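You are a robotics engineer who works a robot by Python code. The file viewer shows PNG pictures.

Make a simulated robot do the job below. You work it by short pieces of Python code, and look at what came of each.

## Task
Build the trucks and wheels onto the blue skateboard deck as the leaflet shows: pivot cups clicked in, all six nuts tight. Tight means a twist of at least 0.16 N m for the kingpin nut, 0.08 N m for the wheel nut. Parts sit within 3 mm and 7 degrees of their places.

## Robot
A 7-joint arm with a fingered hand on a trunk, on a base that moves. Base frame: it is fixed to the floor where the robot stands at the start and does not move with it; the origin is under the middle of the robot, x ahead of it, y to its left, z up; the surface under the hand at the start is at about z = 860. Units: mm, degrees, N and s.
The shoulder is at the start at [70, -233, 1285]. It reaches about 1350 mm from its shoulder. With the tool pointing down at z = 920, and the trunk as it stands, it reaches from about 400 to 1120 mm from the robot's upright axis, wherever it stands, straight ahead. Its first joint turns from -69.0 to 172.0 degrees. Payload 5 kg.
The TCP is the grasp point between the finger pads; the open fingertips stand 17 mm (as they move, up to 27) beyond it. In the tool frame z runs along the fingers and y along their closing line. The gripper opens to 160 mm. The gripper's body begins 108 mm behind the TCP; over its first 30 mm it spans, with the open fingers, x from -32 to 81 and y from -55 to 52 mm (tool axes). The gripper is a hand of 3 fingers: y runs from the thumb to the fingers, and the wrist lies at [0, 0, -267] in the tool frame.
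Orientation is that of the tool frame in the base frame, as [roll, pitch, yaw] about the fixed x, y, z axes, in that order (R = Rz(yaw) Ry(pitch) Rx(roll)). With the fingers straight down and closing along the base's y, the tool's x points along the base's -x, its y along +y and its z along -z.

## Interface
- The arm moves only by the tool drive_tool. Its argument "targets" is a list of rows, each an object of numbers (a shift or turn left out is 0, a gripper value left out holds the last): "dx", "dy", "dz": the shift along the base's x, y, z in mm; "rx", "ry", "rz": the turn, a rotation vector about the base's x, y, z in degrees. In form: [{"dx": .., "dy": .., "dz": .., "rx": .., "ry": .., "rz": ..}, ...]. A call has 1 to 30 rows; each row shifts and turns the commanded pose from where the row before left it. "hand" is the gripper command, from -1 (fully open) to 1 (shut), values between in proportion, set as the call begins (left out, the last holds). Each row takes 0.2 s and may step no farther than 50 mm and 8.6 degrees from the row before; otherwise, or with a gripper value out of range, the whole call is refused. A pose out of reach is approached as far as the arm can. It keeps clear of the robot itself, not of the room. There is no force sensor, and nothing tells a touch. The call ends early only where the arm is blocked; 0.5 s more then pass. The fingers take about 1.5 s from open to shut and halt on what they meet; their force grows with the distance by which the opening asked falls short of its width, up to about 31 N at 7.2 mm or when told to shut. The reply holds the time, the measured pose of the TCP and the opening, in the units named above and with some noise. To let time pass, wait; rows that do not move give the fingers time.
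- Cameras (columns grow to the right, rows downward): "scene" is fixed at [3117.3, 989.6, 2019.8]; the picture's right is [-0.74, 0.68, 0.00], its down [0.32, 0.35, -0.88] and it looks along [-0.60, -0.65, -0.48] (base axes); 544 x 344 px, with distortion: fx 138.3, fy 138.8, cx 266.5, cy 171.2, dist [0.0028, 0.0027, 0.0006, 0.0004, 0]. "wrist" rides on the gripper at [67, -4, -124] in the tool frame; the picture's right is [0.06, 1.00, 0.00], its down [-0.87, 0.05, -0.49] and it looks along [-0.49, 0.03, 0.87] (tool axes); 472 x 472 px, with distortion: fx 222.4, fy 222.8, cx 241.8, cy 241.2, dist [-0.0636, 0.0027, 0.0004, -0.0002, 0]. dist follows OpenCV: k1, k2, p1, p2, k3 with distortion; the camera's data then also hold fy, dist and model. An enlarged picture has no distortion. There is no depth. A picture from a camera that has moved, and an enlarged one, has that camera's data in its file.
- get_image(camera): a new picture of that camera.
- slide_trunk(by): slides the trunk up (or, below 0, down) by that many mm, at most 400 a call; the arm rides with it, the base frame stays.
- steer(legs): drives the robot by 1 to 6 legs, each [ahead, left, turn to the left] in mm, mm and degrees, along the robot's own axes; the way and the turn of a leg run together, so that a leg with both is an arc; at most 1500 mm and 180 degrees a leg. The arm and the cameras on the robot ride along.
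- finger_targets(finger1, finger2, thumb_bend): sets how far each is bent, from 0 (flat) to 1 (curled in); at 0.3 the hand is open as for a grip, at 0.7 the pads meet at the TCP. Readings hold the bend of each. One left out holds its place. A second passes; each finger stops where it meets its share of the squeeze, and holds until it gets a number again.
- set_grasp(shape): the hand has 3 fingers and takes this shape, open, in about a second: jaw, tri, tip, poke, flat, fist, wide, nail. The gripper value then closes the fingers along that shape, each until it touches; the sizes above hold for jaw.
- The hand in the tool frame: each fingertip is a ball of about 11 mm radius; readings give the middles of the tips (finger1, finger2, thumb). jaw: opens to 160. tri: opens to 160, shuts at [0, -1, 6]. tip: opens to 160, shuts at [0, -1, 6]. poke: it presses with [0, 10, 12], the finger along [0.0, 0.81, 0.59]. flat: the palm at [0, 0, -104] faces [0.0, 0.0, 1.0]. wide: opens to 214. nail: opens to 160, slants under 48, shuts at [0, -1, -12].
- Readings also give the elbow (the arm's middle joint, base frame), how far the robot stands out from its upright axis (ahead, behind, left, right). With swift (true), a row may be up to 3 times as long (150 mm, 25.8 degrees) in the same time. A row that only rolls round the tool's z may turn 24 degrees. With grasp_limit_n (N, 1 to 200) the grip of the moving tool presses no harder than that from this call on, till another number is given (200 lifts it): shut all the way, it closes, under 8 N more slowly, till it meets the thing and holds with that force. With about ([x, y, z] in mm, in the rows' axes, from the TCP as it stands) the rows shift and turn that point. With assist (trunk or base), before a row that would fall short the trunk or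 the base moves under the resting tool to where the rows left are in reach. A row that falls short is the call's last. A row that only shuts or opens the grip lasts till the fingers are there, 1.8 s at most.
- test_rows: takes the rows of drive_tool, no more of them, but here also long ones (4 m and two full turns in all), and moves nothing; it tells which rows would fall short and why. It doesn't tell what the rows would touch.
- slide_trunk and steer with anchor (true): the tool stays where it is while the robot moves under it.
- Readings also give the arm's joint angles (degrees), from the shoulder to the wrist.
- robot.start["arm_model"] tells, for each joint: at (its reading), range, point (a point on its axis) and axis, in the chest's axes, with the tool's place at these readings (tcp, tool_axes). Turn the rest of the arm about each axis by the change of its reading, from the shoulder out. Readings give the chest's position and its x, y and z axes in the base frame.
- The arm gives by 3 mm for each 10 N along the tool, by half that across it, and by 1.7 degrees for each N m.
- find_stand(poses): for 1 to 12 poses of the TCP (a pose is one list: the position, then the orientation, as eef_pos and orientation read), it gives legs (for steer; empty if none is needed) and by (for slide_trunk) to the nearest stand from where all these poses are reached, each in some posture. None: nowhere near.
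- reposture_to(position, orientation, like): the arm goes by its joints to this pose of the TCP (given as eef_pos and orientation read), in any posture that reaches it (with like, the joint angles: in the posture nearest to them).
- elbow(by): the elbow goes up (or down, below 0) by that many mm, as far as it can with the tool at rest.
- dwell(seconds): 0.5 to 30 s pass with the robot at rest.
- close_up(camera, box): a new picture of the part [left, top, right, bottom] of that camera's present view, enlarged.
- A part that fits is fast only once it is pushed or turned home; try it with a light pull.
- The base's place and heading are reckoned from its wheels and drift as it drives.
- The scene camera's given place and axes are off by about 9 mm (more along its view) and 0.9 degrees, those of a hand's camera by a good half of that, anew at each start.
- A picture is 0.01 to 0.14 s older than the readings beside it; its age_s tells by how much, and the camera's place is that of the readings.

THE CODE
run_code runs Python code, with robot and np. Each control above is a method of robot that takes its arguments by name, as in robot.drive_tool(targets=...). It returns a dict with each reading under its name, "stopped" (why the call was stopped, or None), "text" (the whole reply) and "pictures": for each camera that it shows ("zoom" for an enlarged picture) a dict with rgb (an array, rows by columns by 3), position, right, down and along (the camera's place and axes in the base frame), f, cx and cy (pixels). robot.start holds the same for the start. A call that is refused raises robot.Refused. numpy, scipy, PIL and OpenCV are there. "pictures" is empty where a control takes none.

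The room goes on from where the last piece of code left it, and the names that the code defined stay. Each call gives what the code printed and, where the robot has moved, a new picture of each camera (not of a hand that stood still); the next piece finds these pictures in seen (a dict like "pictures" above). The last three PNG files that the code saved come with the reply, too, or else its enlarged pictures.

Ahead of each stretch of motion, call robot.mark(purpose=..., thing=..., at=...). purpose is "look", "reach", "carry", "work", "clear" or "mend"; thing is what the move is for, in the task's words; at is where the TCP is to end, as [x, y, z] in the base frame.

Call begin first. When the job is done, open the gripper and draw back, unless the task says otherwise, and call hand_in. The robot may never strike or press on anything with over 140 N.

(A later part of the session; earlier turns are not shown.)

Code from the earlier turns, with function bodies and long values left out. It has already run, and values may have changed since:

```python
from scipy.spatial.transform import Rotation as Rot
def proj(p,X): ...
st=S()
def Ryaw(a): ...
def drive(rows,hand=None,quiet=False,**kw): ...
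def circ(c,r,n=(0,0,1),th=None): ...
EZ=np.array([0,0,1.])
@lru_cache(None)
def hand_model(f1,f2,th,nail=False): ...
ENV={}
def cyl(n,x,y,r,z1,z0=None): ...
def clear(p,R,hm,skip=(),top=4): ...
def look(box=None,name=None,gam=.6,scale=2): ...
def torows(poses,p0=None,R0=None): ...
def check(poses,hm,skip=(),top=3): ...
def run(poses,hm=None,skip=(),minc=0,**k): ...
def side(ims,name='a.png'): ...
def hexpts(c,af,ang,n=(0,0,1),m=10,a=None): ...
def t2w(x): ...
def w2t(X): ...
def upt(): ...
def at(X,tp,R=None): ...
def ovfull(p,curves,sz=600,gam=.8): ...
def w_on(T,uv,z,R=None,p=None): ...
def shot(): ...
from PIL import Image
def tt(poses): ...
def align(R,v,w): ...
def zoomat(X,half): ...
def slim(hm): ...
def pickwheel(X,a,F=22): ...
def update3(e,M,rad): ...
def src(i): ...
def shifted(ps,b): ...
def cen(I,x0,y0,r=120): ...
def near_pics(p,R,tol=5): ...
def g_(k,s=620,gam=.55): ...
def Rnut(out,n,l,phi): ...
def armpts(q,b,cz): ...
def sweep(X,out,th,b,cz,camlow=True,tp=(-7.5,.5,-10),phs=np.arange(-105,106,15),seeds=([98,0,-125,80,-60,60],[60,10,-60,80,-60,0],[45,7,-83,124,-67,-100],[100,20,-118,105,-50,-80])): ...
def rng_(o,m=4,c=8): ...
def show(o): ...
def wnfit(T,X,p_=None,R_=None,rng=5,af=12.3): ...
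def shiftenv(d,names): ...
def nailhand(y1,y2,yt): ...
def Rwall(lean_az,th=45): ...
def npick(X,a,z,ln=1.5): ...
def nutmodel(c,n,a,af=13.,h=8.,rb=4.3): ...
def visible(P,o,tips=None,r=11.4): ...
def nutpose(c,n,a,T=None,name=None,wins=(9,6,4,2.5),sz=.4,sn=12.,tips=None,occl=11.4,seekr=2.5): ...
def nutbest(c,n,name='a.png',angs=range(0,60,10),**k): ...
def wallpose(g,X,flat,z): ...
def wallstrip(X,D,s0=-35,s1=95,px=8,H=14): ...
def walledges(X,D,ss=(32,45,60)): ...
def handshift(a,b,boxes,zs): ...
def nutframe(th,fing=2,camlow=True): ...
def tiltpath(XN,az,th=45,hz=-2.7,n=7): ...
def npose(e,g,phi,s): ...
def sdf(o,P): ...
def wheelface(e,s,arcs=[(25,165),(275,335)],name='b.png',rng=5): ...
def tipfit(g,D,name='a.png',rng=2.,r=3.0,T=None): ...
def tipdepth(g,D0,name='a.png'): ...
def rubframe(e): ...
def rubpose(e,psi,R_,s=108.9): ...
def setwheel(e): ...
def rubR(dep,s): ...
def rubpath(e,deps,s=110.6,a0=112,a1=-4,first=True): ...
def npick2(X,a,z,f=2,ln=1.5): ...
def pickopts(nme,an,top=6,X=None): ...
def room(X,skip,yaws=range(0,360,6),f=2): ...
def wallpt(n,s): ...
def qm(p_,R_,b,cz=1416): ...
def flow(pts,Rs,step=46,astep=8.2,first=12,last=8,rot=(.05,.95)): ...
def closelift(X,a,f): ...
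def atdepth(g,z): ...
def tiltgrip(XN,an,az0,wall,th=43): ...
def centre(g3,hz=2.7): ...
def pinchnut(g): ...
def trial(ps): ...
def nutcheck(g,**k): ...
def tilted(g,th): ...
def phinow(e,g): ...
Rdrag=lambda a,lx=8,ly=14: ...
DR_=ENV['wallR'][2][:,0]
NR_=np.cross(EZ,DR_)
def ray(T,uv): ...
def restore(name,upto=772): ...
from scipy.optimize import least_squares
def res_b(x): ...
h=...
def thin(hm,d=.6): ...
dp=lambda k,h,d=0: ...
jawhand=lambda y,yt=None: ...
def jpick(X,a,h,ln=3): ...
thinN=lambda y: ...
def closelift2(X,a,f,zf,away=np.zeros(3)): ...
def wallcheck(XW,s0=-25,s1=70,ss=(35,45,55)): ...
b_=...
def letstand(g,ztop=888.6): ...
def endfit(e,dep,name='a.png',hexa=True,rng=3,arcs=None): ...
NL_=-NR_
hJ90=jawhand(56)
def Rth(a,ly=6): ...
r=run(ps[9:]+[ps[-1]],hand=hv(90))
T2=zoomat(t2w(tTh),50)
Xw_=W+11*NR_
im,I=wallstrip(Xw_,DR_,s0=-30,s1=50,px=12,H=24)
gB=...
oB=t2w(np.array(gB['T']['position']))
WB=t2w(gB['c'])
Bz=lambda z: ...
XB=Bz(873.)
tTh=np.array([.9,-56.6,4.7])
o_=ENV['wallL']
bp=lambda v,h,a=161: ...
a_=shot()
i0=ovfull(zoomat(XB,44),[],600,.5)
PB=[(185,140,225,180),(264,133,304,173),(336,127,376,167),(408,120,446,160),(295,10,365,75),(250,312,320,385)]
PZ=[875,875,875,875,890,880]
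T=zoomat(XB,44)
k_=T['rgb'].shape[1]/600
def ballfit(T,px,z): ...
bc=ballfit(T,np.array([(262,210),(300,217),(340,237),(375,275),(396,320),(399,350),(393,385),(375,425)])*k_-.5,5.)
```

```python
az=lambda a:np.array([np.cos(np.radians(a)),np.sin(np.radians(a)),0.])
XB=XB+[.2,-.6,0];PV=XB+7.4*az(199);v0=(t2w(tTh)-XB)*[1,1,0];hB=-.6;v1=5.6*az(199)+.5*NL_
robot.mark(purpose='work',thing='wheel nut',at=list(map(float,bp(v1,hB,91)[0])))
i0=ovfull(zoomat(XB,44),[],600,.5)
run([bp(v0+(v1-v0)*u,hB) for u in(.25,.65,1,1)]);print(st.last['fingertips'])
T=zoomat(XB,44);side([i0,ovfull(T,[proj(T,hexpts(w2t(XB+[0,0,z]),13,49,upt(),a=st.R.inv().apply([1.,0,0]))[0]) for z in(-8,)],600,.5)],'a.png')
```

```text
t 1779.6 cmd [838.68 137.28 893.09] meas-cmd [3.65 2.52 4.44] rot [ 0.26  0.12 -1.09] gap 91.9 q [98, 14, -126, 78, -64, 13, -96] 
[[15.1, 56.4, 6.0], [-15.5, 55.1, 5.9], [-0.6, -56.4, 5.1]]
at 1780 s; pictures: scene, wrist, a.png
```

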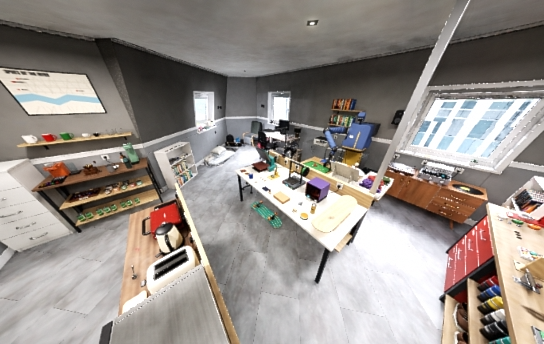

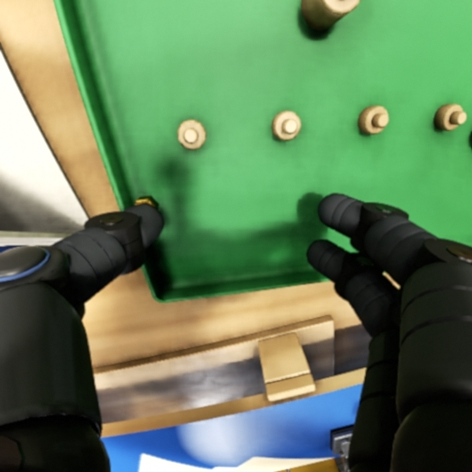

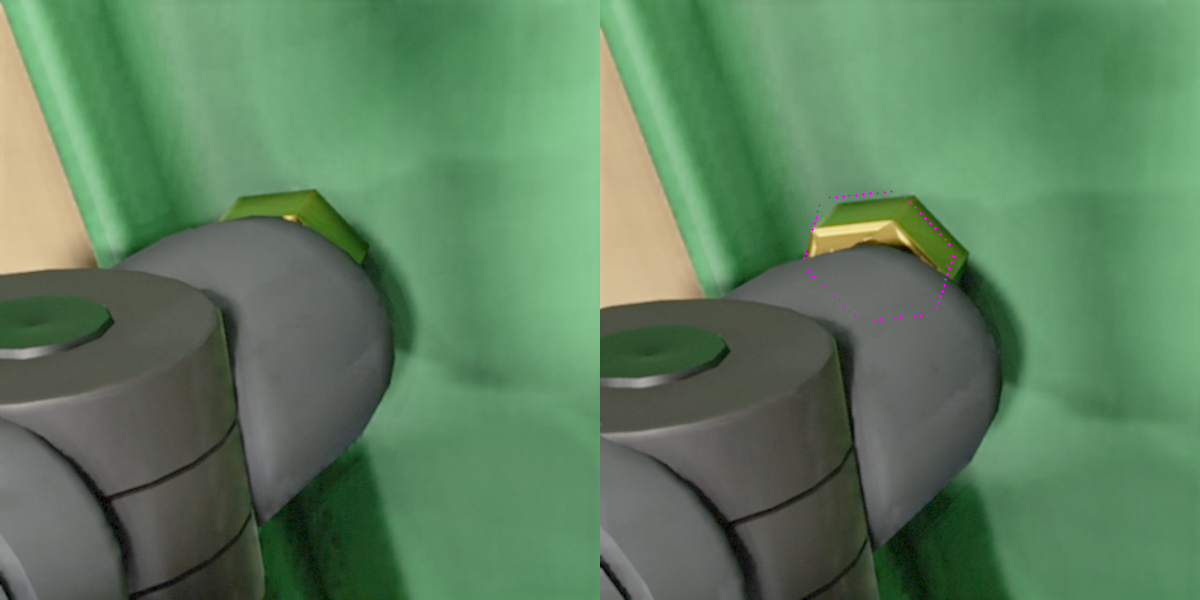

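```python
tTh=np.array([-.4,-57.,4.8]);XB=Bz(873.4);PV=XB+7.4*NL_
bp=lambda v,h,a=161:(at(XB+v+[0,0,11.8+h],tTh,Rth(a)),Rth(a))
robot.mark(purpose='mend',thing='wheel nut',at=list(map(float,bp(8*NL_,-1.2)[0])))
v0=(t2w(tTh)-XB)*[1,1,0];print(v0@np.c_[DR_,NL_])
run([bp(v0*.8+.6*NL_,1.5),bp(v0*.3+2.2*NL_,3),bp(3*NL_,2.6),bp(3*NL_,2.2),bp(3*NL_,2.2)]);a_=shot();print(st.last['fingertips'][2])
T=zoomat(XB,44);hx=lambda T:[proj(T,hexpts(w2t(XB+[0,0,z]),13,49,upt(),a=st.R.inv().apply([1.,0,0]))[0]) for z in(-8,)];i0=ovfull(T,hx(T),500,.5)
for h in(0,-1.2,-2.4):
    drive(torows([bp(3*NL_,h)]*2),quiet=True);look();b_=shot();hs=handshift(a_,b_,PB,PZ);lag=hs[2]-(b_['p']-a_['p'])[2];print(h,hs,round(lag,2),st.last['fingertips'][2],(st.m-st.p).round(1))
    if lag>.6: break
hB=h;T=zoomat(XB,44);i1=ovfull(T,hx(T),500,.5)
robot.mark(purpose='work',thing='wheel nut',at=list(map(float,bp(8*NL_,hB,91)[0])))
run([bp(k*NL_,hB) for k in(4.2,6.3,8,8)]);print(st.last['fingertips'][2]);T=zoomat(XB,44);side([i0,i1,ovfull(T,hx(T),500,.5)],'a.png')
```

```text
[-5.87  3.11]
t 1781.4 cmd [844.46 136.27 898.13] meas-cmd [4.5  2.95 2.43] rot [-0.28  0.36 -0.75] gap 90.3 q [98, 14, -126, 77, -64, 14, -97] 
[-0.4, -57.3, 5.4]
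0 [-0.84 -0.48 -2.11] 0.09 [0.1, -56.9, 6.2] [3.5 2.  2.6]
-1.2 [-0.24 -0.12 -2.95] 0.45 [0.3, -55.7, 4.8] [2.9 4.1 3.2]
-2.4 [-0.06  0.01 -3.64] 0.96 [0.3, -55.7, 4.8] [3.2 2.9 4.1]
t 1784.4 cmd [843.52 131.36 893.53] meas-cmd [4.57 3.39 3.56] rot [ 0.21  0.26 -0.73] gap 91.3 q [98, 14, -126, 78, -64, 14, -97] 
[0.1, -59.0, 4.6]
at 1785 s; pictures: scene, wrist, a.png
```

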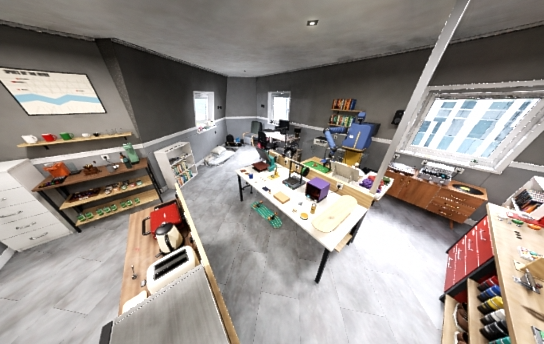

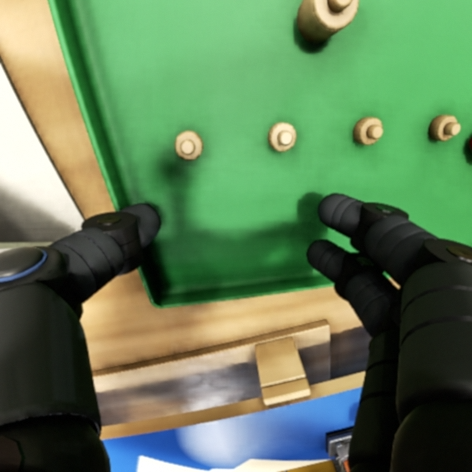

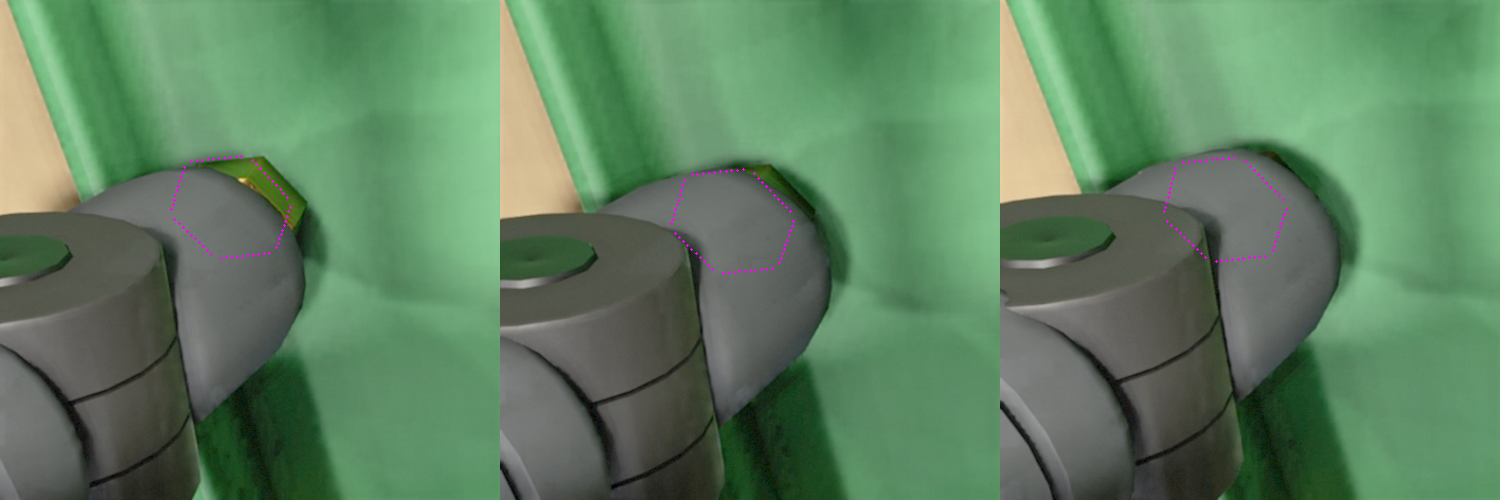

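```python
run([bp(k*NL_,hB) for k in(10,11.6,11.6)]);print(st.last['fingertips'][2]);T=zoomat(XB+6*NL_,44);i0=ovfull(T,hx(T),500,.5)
PV=XB+9.8*NL_;p0,R0=st.p.copy(),st.R
def about(p,R_,a): Z=Rot.from_euler('z',a,degrees=True);return (PV+Z.apply(p-PV),Z*R_)
ps=[about(p0,R0,-a) for a in(2,7,14,22,30,38,46,54,61,67,70,70)];print(check(ps,hJ90,['floor','bench','wnutB','wallL'],3))
run(ps);print(st.last['fingertips'][2]);T=zoomat(PV,44);i1=ovfull(T,[],500,.5)
robot.mark(purpose='clear',thing='wheel nut',at=list(map(float,st.p+[0,0,24])))
run([about(*bp(k*NL_,h),-70) for k,h in((9.5,hB+.3),(6.5,hB+1.5),(5,2),(6,9),(12,20),(12,20))])
Xg=PV+7.4*az(9);Xg[2]=873.4;T=zoomat(Xg,50);W,an,g_1=wnfit(T,Xg,rng=8,af=12.8);print(W,an,g_1['sc'],(W-XB)@np.c_[DR_,NL_]);side([i0,i1,ovfull(T,g_1['curves'],500,.5)],'a.png')
```

```text
t 1785.3 cmd [842.84 127.83 893.53] meas-cmd [3.75 2.67 2.86] rot [ 0.14  0.26 -0.8 ] gap 89.2 q [98, 15, -126, 78, -64, 14, -97] 
[-0.2, -56.9, 5.3]
[(0.9, 'wallN', 'f22', 4), (20.6, 'deck', 'f21', 9), (23.6, 'brack', 'f11', 9)]
t 1789.1 cmd [803.14 181.19 893.53] meas-cmd [4.92 2.21 3.75] rot [-0.    0.4  -0.32] gap 89.0 q [91, 18, -112, 79, -72, 10, -29] 
[-0.1, -57.4, 3.9]
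t 1790.7 cmd [802.75 181.12 915.93] meas-cmd [3.55 3.55 2.53] rot [ 0.03  0.54 -0.35] gap 89.7 q [94, 17, -115, 80, -70, 13, -27] 
[863.21 186.44 873.4 ] 44.12993739533915 23 [1.4  5.88]
at 1791 s; pictures: scene, wrist, a.png
```

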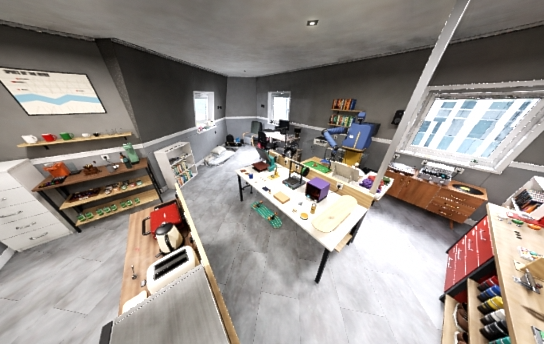

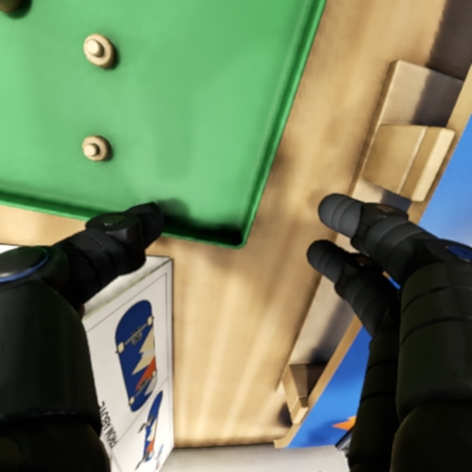

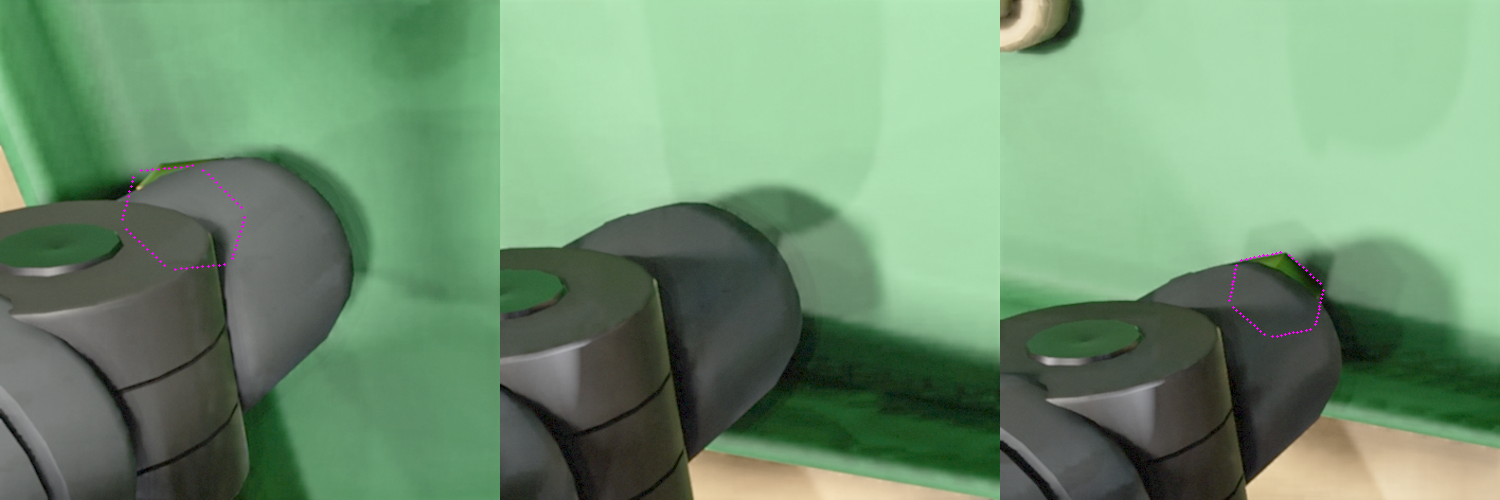

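```python
tF2=np.array([-14.8,90.5,5.6]);hJO=thin(slim(hand_model((91,6),(91,6),(92,5))))
def Rf2(a,lx=-8,ly=13): v=np.array([np.tan(np.radians(lx)),np.tan(np.radians(ly)),1.]);return align(Ryaw(a),v/np.linalg.norm(v),-EZ)
XB0=XB.copy();XB=XB+1.7*NL_+1.*DR_;cyl('wnutB',XB[0],XB[1],7,865,873.4)
print([(a,clear(at(XB+[0,0,9.6],tF2,Rf2(a)),Rf2(a),hJO,['floor','bench','wnutB'],2)) for a in(36,55,75,91)])
RB=Rf2(36);Ph=at(XB+13*az(126)+[0,0,29],tF2,RB)
ps=flow([(st.p+Ph)/2+[0,0,14],Ph],[RB],step=22,astep=7.5,first=9,last=5,rot=(0,.9));print(len(ps),check(ps[2:],hJO,[],2),check(ps,hJ90,[],2))
robot.mark(purpose='mend',thing='wheel nut',at=list(map(float,at(XB+[0,0,9.6],tF2,RB))))
assert check(ps[2:],hJO,[],2)[0][0]>6
r=run([(st.p+[0,0,8],st.R)]+ps+[ps[-1]],hand=-1);print(r['fingertips'])
T=zoomat(XB,50);W,an,g_1=wnfit(T,XB,rng=6,af=12.8);print(W,an,g_1['sc'],(W-XB0)@np.c_[DR_,NL_]);tF2=np.array(r['fingertips'][1]);T2=zoomat(t2w(tF2),50)
side([ovfull(T,g_1['curves'],600,.6),ovfull(T2,[proj(T2,circ(tF2,10.2,(tF2-T2['position'])/np.linalg.norm(tF2-T2['position'])))],600,.45)],'a.png')
Xw_=W+12*NR_;Xw_[2]=880.6;im,I=wallstrip(Xw_,DR_,s0=-20,s1=60,px=12,H=24);im.save('b.png')
```

```text
[(36, [(-0.0, 'wallL', 'f22'), (30.2, 'post1', 'th2')]), (55, [(0.1, 'wallL', 'f22'), (25.6, 'post2s', 'th2')]), (75, [(0.2, 'wallL', 'f22'), (19.2, 'easel', 'palm')]), (91, [(-4.0, 'easel', 'palm'), (0.3, 'wallL', 'f22')])]
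10 [(5.8, 'deck', 'f12', 0), (9.9, 'wallL', 'f22', 7)] [(24.2, 'deck', 'f21', 0), (24.2, 'wallL', 'th2', 0)]
Traceback (most recent call last):
  File "code810", line 8, in <module>
    assert check(ps[2:],hJO,[],2)[0][0]>6
           ^^^^^^^^^^^^^^^^^^^^^^^^^^^^^^
AssertionError
at 1791 s; pictures: none, as the robot has not moved
```

```python
aB0=16;RB=Rf2(aB0);Ph=at(XB+13*az(aB0+90)+[0,0,30],tF2,RB)
print([(a,clear(at(XB+[0,0,9.6],tF2,Rf2(a)),Rf2(a),hJO,['floor','bench','wnutB','wallL'],1)) for a in(16,26,36,50,71)])
ps=[(st.p+[0,0,8],st.R)]+flow([(st.p+Ph)/2+[0,0,16],Ph],[RB],step=22,astep=8,first=9,last=5,rot=(0,.9))[1:];print(len(ps),check(ps[3:],hJO,[],2),check(ps,hJ90,[],2))
ps=flow([st.p+[6,-4,14],(st.p+Ph)/2+[0,0,16],Ph],[RB],step=22,astep=8,first=9,last=5,rot=(0,.9));print(len(ps),check(ps[3:],hJO,[],2))
assert check(ps[3:],hJO,[],2)[0][0]>6 and tt(ps).startswith('every')
drive(torows(ps[:3]),quiet=True);r=run(ps[3:]+[ps[-1]],hand=-1);print(r['fingertips'])
T=zoomat(XB,50);W,an,g_1=wnfit(T,XB,rng=6,af=12.8);print(W,an,g_1['sc'],(W-XB0)@np.c_[DR_,NL_]);tF2=np.array(r['fingertips'][1]);T2=zoomat(t2w(tF2),50)
side([ovfull(T,g_1['curves'],600,.6),ovfull(T2,[proj(T2,circ(tF2,10.2,(tF2-T2['position'])/np.linalg.norm(tF2-T2['position'])))],600,.45)],'a.png')
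Xw_=W+12*NR_;Xw_[2]=880.6;im,I=wallstrip(Xw_,DR_,s0=-20,s1=60,px=12,H=24);im.save('b.png')
```

```text
[(16, [(32.8, 'easel', 'f21')]), (26, [(29.5, 'post1', 'th2')]), (36, [(30.2, 'post1', 'th2')]), (50, [(19.5, 'post2s', 'th2')]), (71, [(22.8, 'peg4', 'f12')])]
11 [(3.9, 'deck', 'f12', 0), (10.9, 'wallL', 'f22', 7)] [(21.2, 'deck', 'f21', 0), (22.5, 'wallL', 'th2', 0)]
11 [(2.8, 'deck', 'f12', 0), (10.9, 'wallL', 'f22', 7)]
Traceback (most recent call last):
  File "code811", line 5, in <module>
    assert check(ps[3:],hJO,[],2)[0][0]>6 and tt(ps).startswith('every')
           ^^^^^^^^^^^^^^^^^^^^^^^^^^^^^^^^^^^^^^^^^^^^^^^^^^^^^^^^^^^^^
AssertionError
at 1791 s; pictures: none, as the robot has not moved
```

```python
k=min(k for k in range(3,9) if check(ps[k:],hJO,[],1)[0][0]>8);print(k,tt(ps)[:80]);assert tt(ps).startswith('every')
drive(torows(ps[:k]),quiet=True);r=run(ps[k:]+[ps[-1]],hand=-1);print(r['fingertips'])
T=zoomat(XB,50);W,an,g_1=wnfit(T,XB,rng=6,af=12.8);print(W,an,g_1['sc'],(W-XB0)@np.c_[DR_,NL_]);tF2=np.array(r['fingertips'][1]);T2=zoomat(t2w(tF2),50)
side([ovfull(T,g_1['curves'],600,.6),ovfull(T2,[proj(T2,circ(tF2,10.2,(tF2-T2['position'])/np.linalg.norm(tF2-T2['position'])))],600,.45)],'a.png')
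Xw_=W+12*NR_;Xw_[2]=880.6;im,I=wallstrip(Xw_,DR_,s0=-40,s1=40,px=12,H=24);im.save('b.png')
```

```text
6 every row is in reach
fingertips at the last pose, as now bent (base frame): [[8
t 1794.1 cmd [871.9  116.29 930.98] meas-cmd [3.7  0.54 1.68] rot [ 0.45  0.07 -0.56] gap 160.1 q [98, 9, -125, 68, -75, 15, 42] 
[[15.3, 90.1, 7.0], [-15.9, 89.7, 7.1], [-0.2, -92.4, 5.8]]
[861.79 189.72 873.4 ] 44.028361305745015 29 [-0.61  2.92]
camera along, across, up -25.090116150889322 -79.75807297076594 170.99991679973175
at 1794 s; pictures: scene, wrist, a.png, b.png
```

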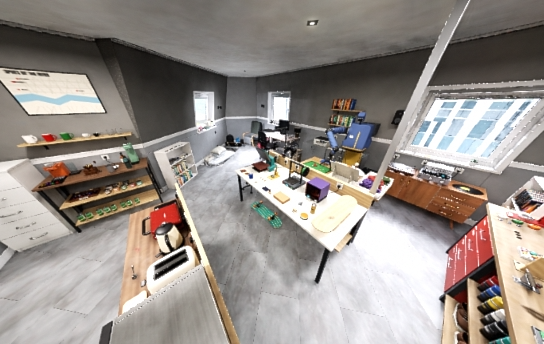

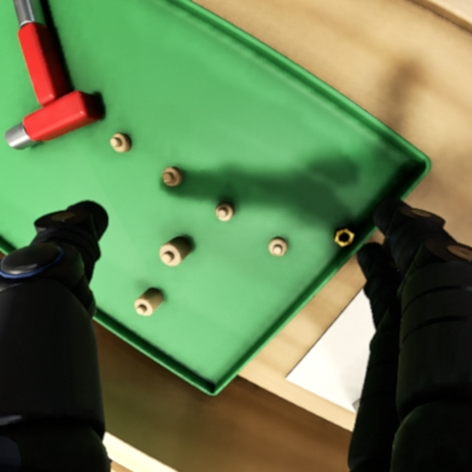

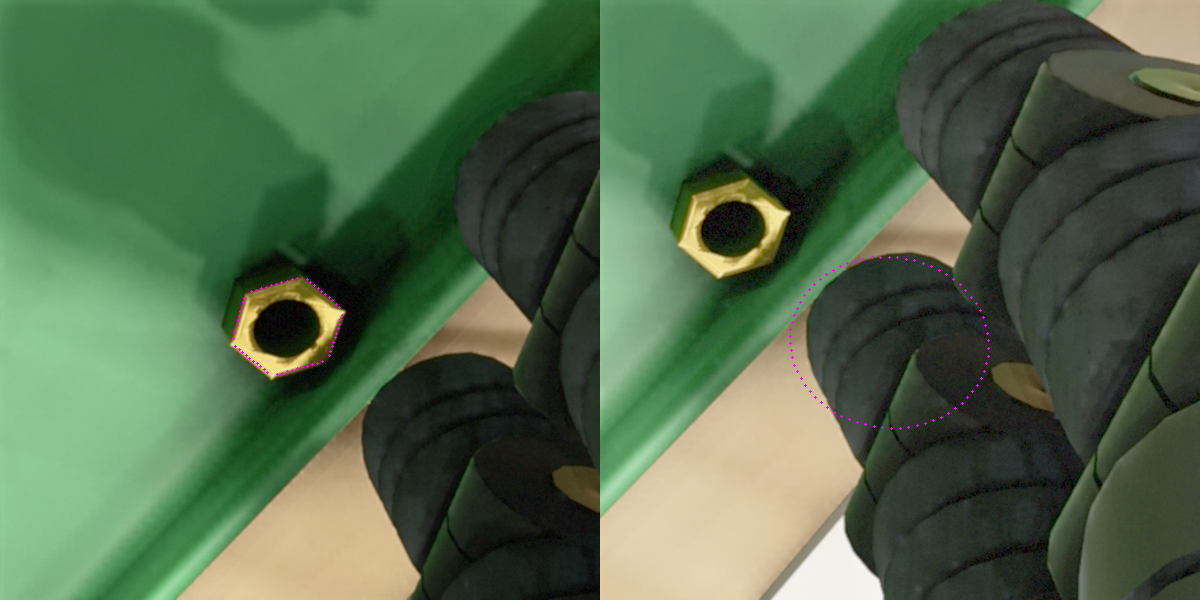

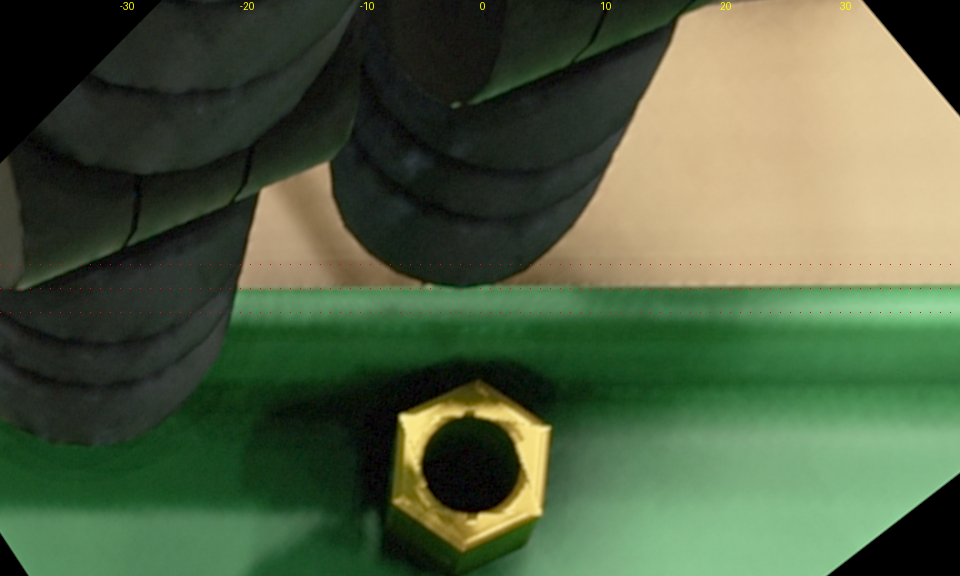

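```python
XB=W.copy();tF2=np.array([-15.2,90.6,5.8]);cyl('wnutB',XB[0],XB[1],7,865,873.4);Xw_=XB+12*NR_;Xw_[2]=880.6
fp=lambda v,h,a=aB0:(at(XB+v+[0,0,9.8+h],tF2,Rf2(a)),Rf2(a))
run([fp(7*az(106),15),fp(2*NL_,9),fp(2*NL_,4.5),fp(2*NL_,3),fp(2*NL_,3)]);a_=shot();print(st.last['fingertips'])
im,I=wallstrip(Xw_,DR_,s0=-30,s1=60,px=12,H=24);im.save('b.png')
T=zoomat(XB,44);hx=lambda T:[proj(T,hexpts(w2t(XB+[0,0,z]),13,44,upt(),a=st.R.inv().apply([1.,0,0]))[0]) for z in(-8,0)]+[proj(T,circ(tF2,10.2,(tF2-T['position'])/np.linalg.norm(tF2-T['position'])))]
side([ovfull(T,hx(T),600,.5),Image.fromarray(a_['T']['rgb']).resize((600,600))],'a.png')
```

```text
t 1795.1 cmd [872.95 100.79 914.05] meas-cmd [4.69 1.38 1.89] rot [ 0.5  -0.02 -0.42] gap 160.1 q [96, 10, -126, 68, -74, 14, 41] 
[[15.3, 90.1, 7.0], [-15.9, 89.7, 7.1], [-0.2, -92.4, 5.8]]
camera along, across, up -21.129970692244825 -94.78082474917179 154.06954510686512
at 1795 s; pictures: scene, wrist, b.png, a.png
```

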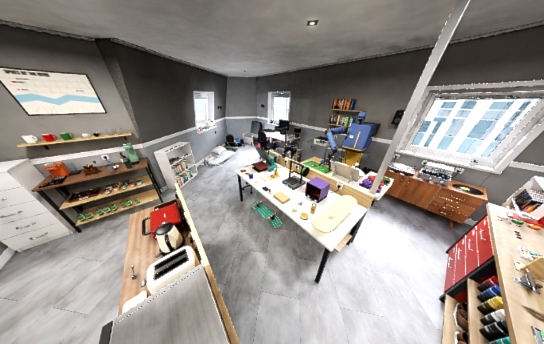

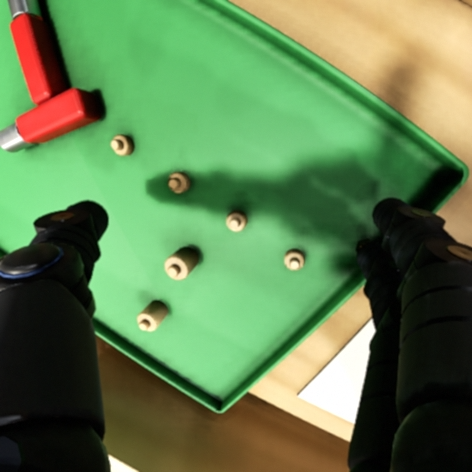

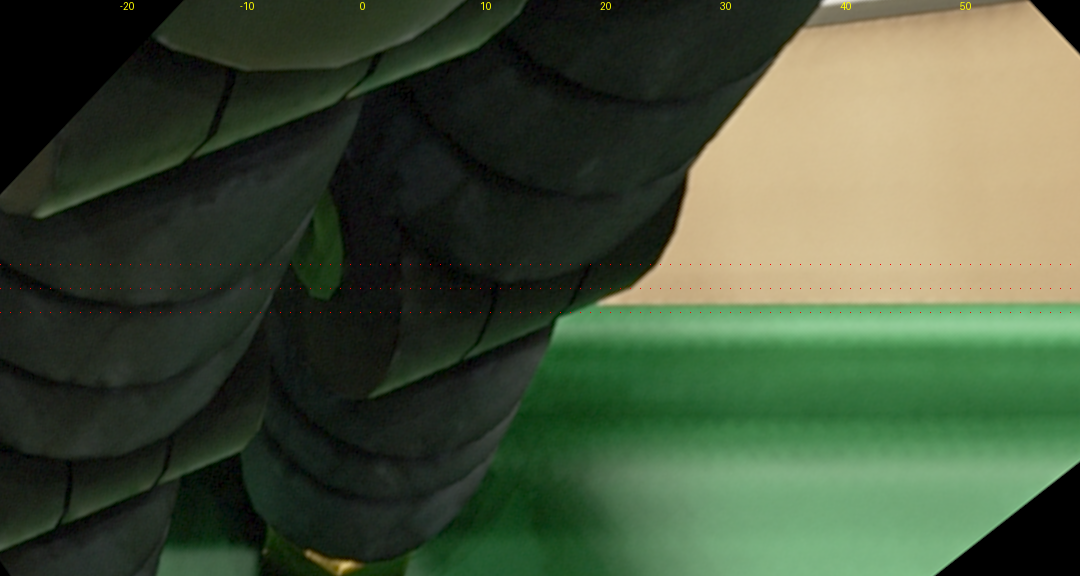

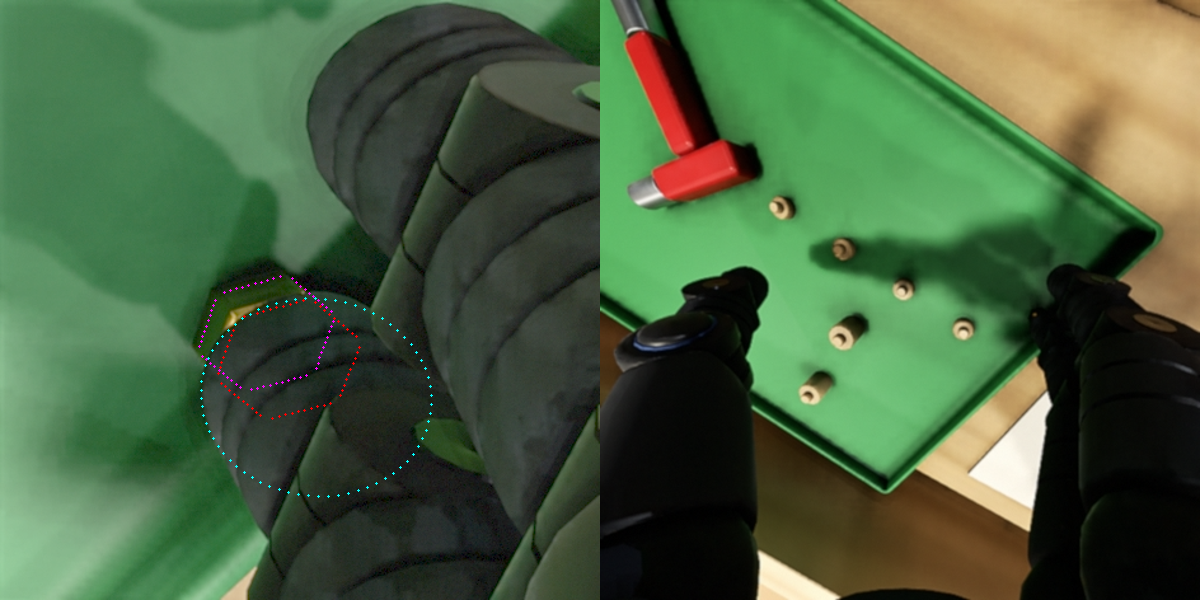

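```python
XB=XB+.8*NL_;k=472/600;PB=[tuple(int(v*k) for v in(x-22,y-22,x+22,y+22)) for x,y in((182,207),(243,248),(303,289),(363,329),(246,333),(286,472),(545,235))];PZ=[875,875,875,875,885,878,878]
drive(torows([fp(1.4*NL_,2)]*2),quiet=True);look();a_=shot()
for h in(-.3,-1.5,-2.7,-3.8):
    drive(torows([fp(1.4*NL_,h)]*2),quiet=True);look();b_=shot();hs=handshift(a_,b_,PB,PZ);lag=hs[2]-(b_['p']-a_['p'])[2];print(h,hs,round(lag,2),st.last['fingertips'][1],(st.m-st.p).round(1))
    if lag>.7: break
hB=h;T=zoomat(XB,44);ovfull(T,hx(T),800,.45).save('a.png')
```

```text
-0.3 [-0.33  0.63 -2.24] 0.06 [-15.9, 89.7, 7.1] [4.9 1.1 3. ]
-1.5 [ 0.37  0.45 -3.59] -0.09 [-15.9, 89.7, 7.1] [4.5 1.2 1.8]
-2.7 [-0.14  0.26 -4.11] 0.59 [-15.1, 91.4, 6.4] [4.6 1.3 2.5]
-3.8 [-0.12  0.42 -4.82] 0.98 [-15.7, 89.2, 6.3] [4.5 1.6 3.6]
at 1798 s; pictures: scene, wrist, a.png
```

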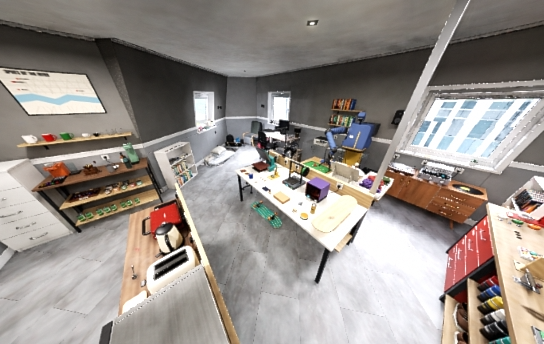

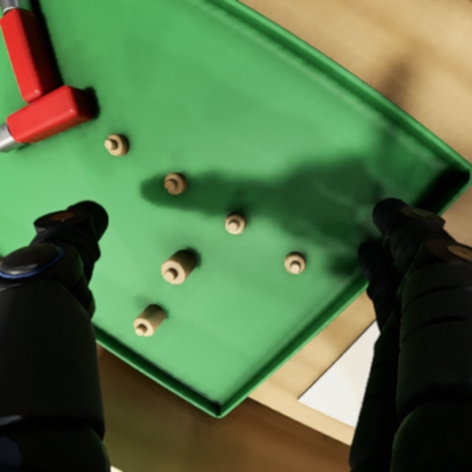

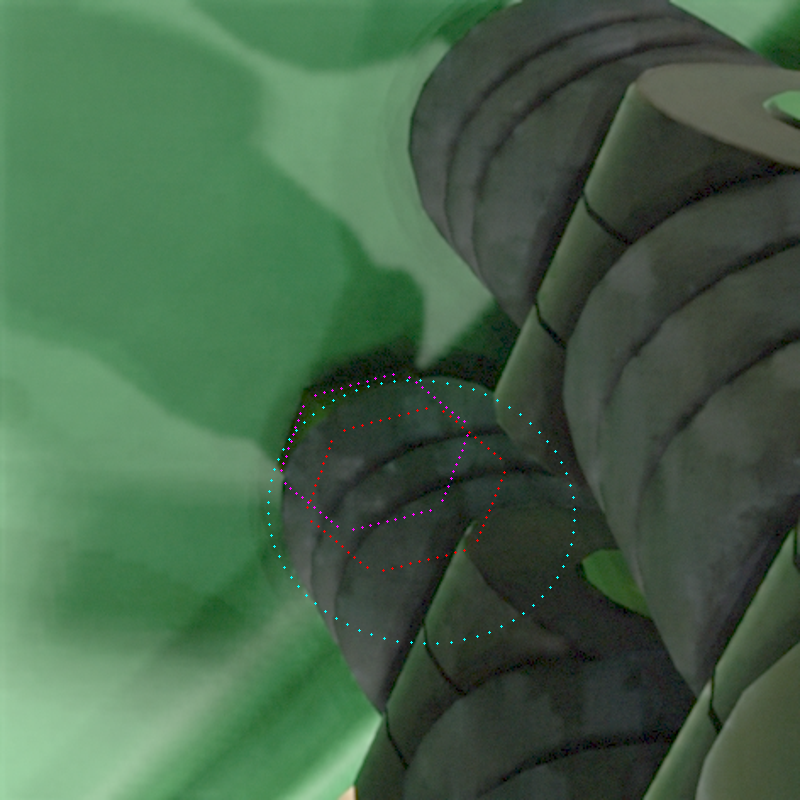

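```python
hB=-3.4;vP=7.4*az(314)+.25*DR_;robot.mark(purpose='work',thing='wheel nut',at=list(map(float,fp(vP,hB,71)[0])))
i0=ovfull(T,[],600,.45);a_=shot()
run([fp(1.4*NL_+(vP-1.4*NL_)*u,hB) for u in(.2,.55,.85,1,1)]);print(st.last['fingertips'][1]);b_=shot()
try: print(handshift(a_,b_,PB,PZ),b_['p']-a_['p'])
except Exception as ex: print('no shift')
T=zoomat(XB,44);side([i0,ovfull(T,hx(T)[:1],600,.45)],'a.png')
```

```text
t 1799.4 cmd [878.56  96.6  907.65] meas-cmd [4.1  1.1  4.42] rot [ 0.92  0.1  -0.56] gap 159.7 q [96, 10, -126, 67, -74, 14, 40] 
[-15.5, 90.8, 5.2]
[ 5.05 -3.47  0.31] [ 5.65 -4.    0.4 ]
at 1799 s; pictures: scene, wrist, a.png
```

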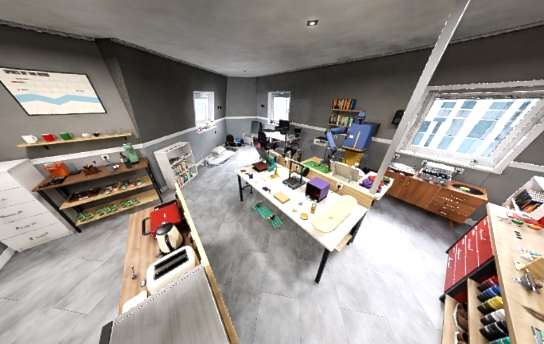

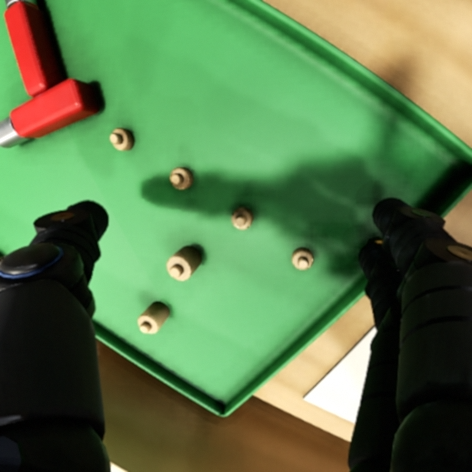

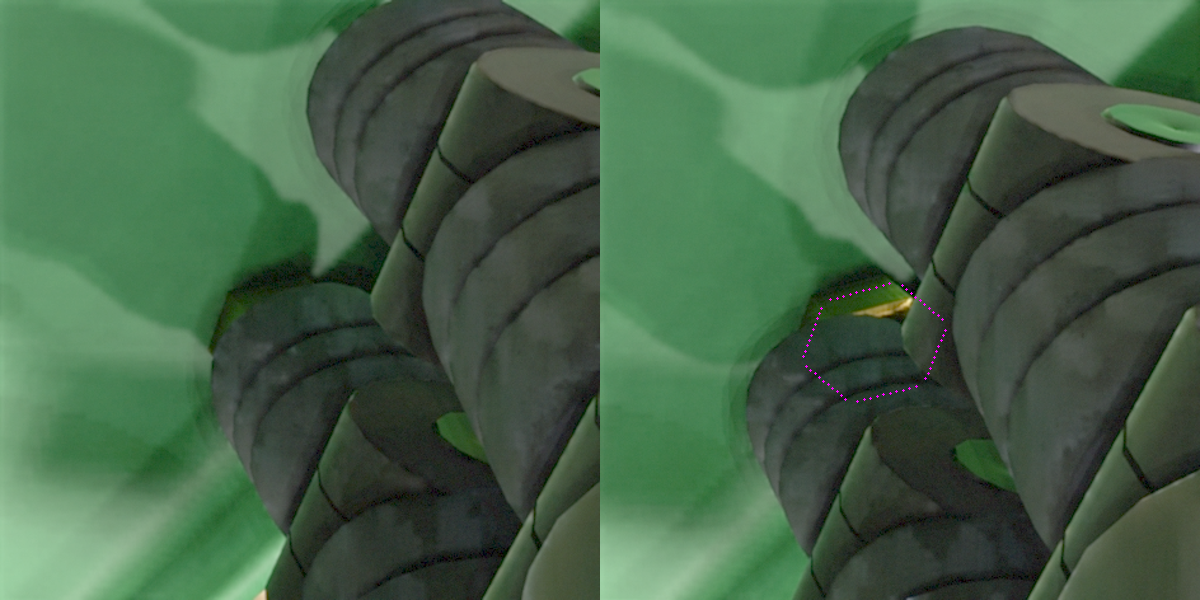

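```python
XB=XB+1.8*az(320)+.25*DR_;u_=az(256);robot.mark(purpose='work',thing='wheel nut',at=list(map(float,fp(9*u_,hB)[0])))
v0=(t2w(tF2)-XB)*[1,1,0]
run([fp(v0,.3),fp(v0*.4+.3*u_,.8),fp(.5*u_,0),fp(.5*u_,-2.2),fp(.5*u_,-3.6),fp(.5*u_,-3.6)]);T=zoomat(XB,44);i0=ovfull(T,hx(T)[:1],500,.45)
run([fp(k*u_,-3.6) for k in(1.8,4,6.3,7.3,7.3)]);T=zoomat(XB,44);i1=ovfull(T,hx(T)[:1],500,.45);print(st.last['fingertips'][1])
run([fp(k*u_,h) for k,h in((6,-3),(4,-1.5),(2.2,.5),(2,1.5),(2,1.5))]);T=zoomat(XB,44);side([i0,i1,ovfull(T,hx(T)[:1],500,.45)],'a.png')
im,I=wallstrip(Xw_,DR_,s0=-30,s1=60,px=12,H=32);im.save('b.png')
```

```text
t 1801.0 cmd [874.68 100.28 907.45] meas-cmd [5.72 1.85 4.01] rot [ 1.05  0.09 -0.42] gap 159.7 q [96, 10, -126, 67, -74, 14, 40] 
t 1802.3 cmd [873.04  93.68 907.45] meas-cmd [5.55 2.46 3.05] rot [ 0.98  0.05 -0.45] gap 159.7 q [96, 11, -126, 68, -74, 14, 41] 
[-15.2, 89.4, 6.5]
t 1803.6 cmd [874.32  98.82 912.55] meas-cmd [4.92 1.66 1.58] rot [ 0.55 -0.02 -0.43] gap 159.7 q [96, 10, -126, 68, -74, 14, 41] 
camera along, across, up -19.415338316750645 -96.45330177458654 152.56954510686512
at 1804 s; pictures: scene, wrist, a.png, b.png
```

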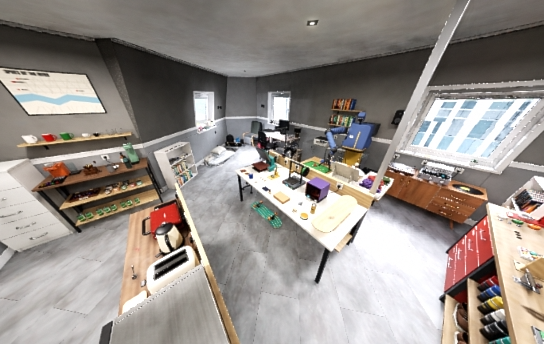

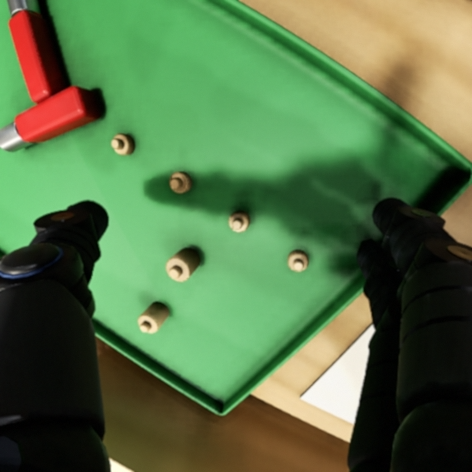

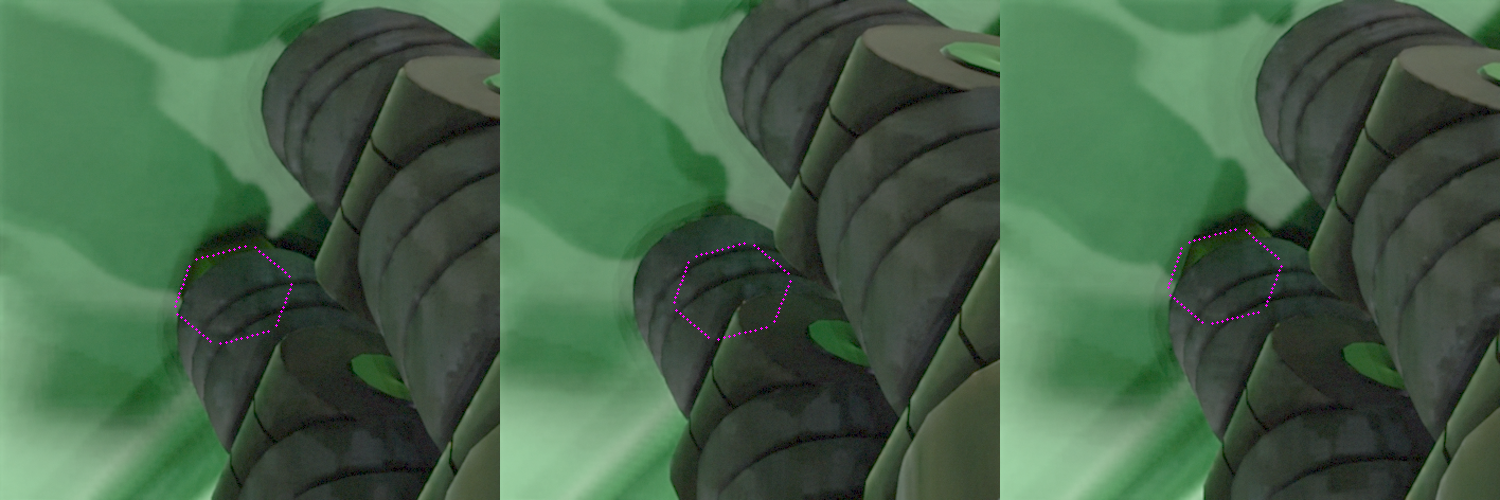

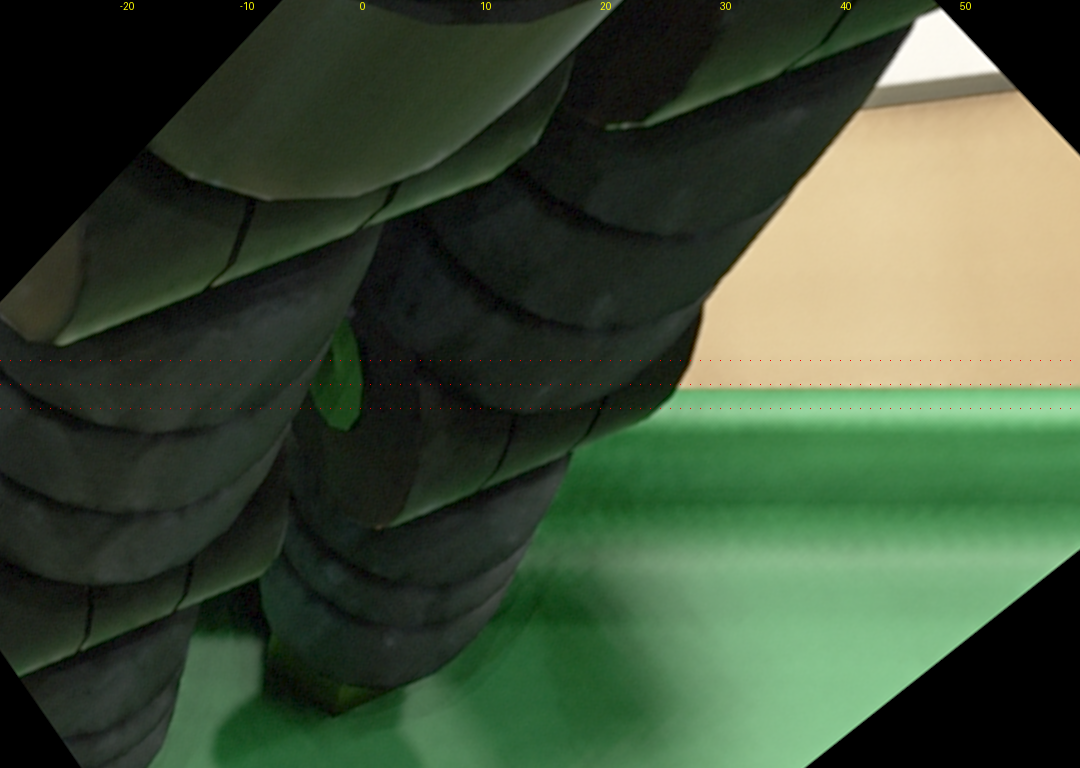

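```python
ims=[]
for i in range(2):
    c_=(-.2+1.5*i)*u_
    run([fp(c_,h) for h in(.3,-2.2,-3.8,-3.8)]+[fp(c_+k*u_,-3.8) for k in(1.3,3.5,6,7.6,7.6)]);T=zoomat(XB,44);ims.append(ovfull(T,hx(T)[:1],500,.45));print(st.last['fingertips'][1])
    drive(torows([fp(c_+k*u_,h) for k,h in((7,-2),(5.5,.3),(3,1.5))]),quiet=True)
run([fp(2*u_+k*az(106),h) for k,h in((2,7),(8,14),(14,18),(14,18))])
T=zoomat(XB,50);W,an,g_1=wnfit(T,XB+3*u_-[0,0,2],rng=6,af=12.8);print(W,an,g_1['sc']);side(ims+[ovfull(T,g_1['curves'],500,.5)],'a.png')
Xw_=W+15*NR_;Xw_[2]=878.6;im,I=wallstrip(Xw_,DR_,s0=-30,s1=50,px=12,H=28);im.save('b.png')
```

```text
t 1805.7 cmd [873.01  93.58 907.25] meas-cmd [4.86 2.59 3.49] rot [ 1.03  0.   -0.53] gap 159.7 q [96, 11, -126, 68, -73, 14, 41] 
[-15.5, 91.9, 6.5]
t 1808.9 cmd [872.65  92.13 907.25] meas-cmd [5.82 2.53 2.16] rot [ 0.82 -0.04 -0.57] gap 159.6 q [96, 11, -126, 68, -73, 14, 41] 
[-15.1, 93.1, 6.4]
t 1811.1 cmd [870.46 112.28 929.05] meas-cmd [4.46 1.58 1.83] rot [ 0.51 -0.06 -0.45] gap 159.7 q [98, 10, -125, 69, -75, 15, 42] 
[861.06 177.52 871.4 ] 44.359507465599435 29
camera along, across, up -27.34432114800807 -74.84634908491103 171.06954510686512
at 1811 s; pictures: scene, wrist, a.png, b.png
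```

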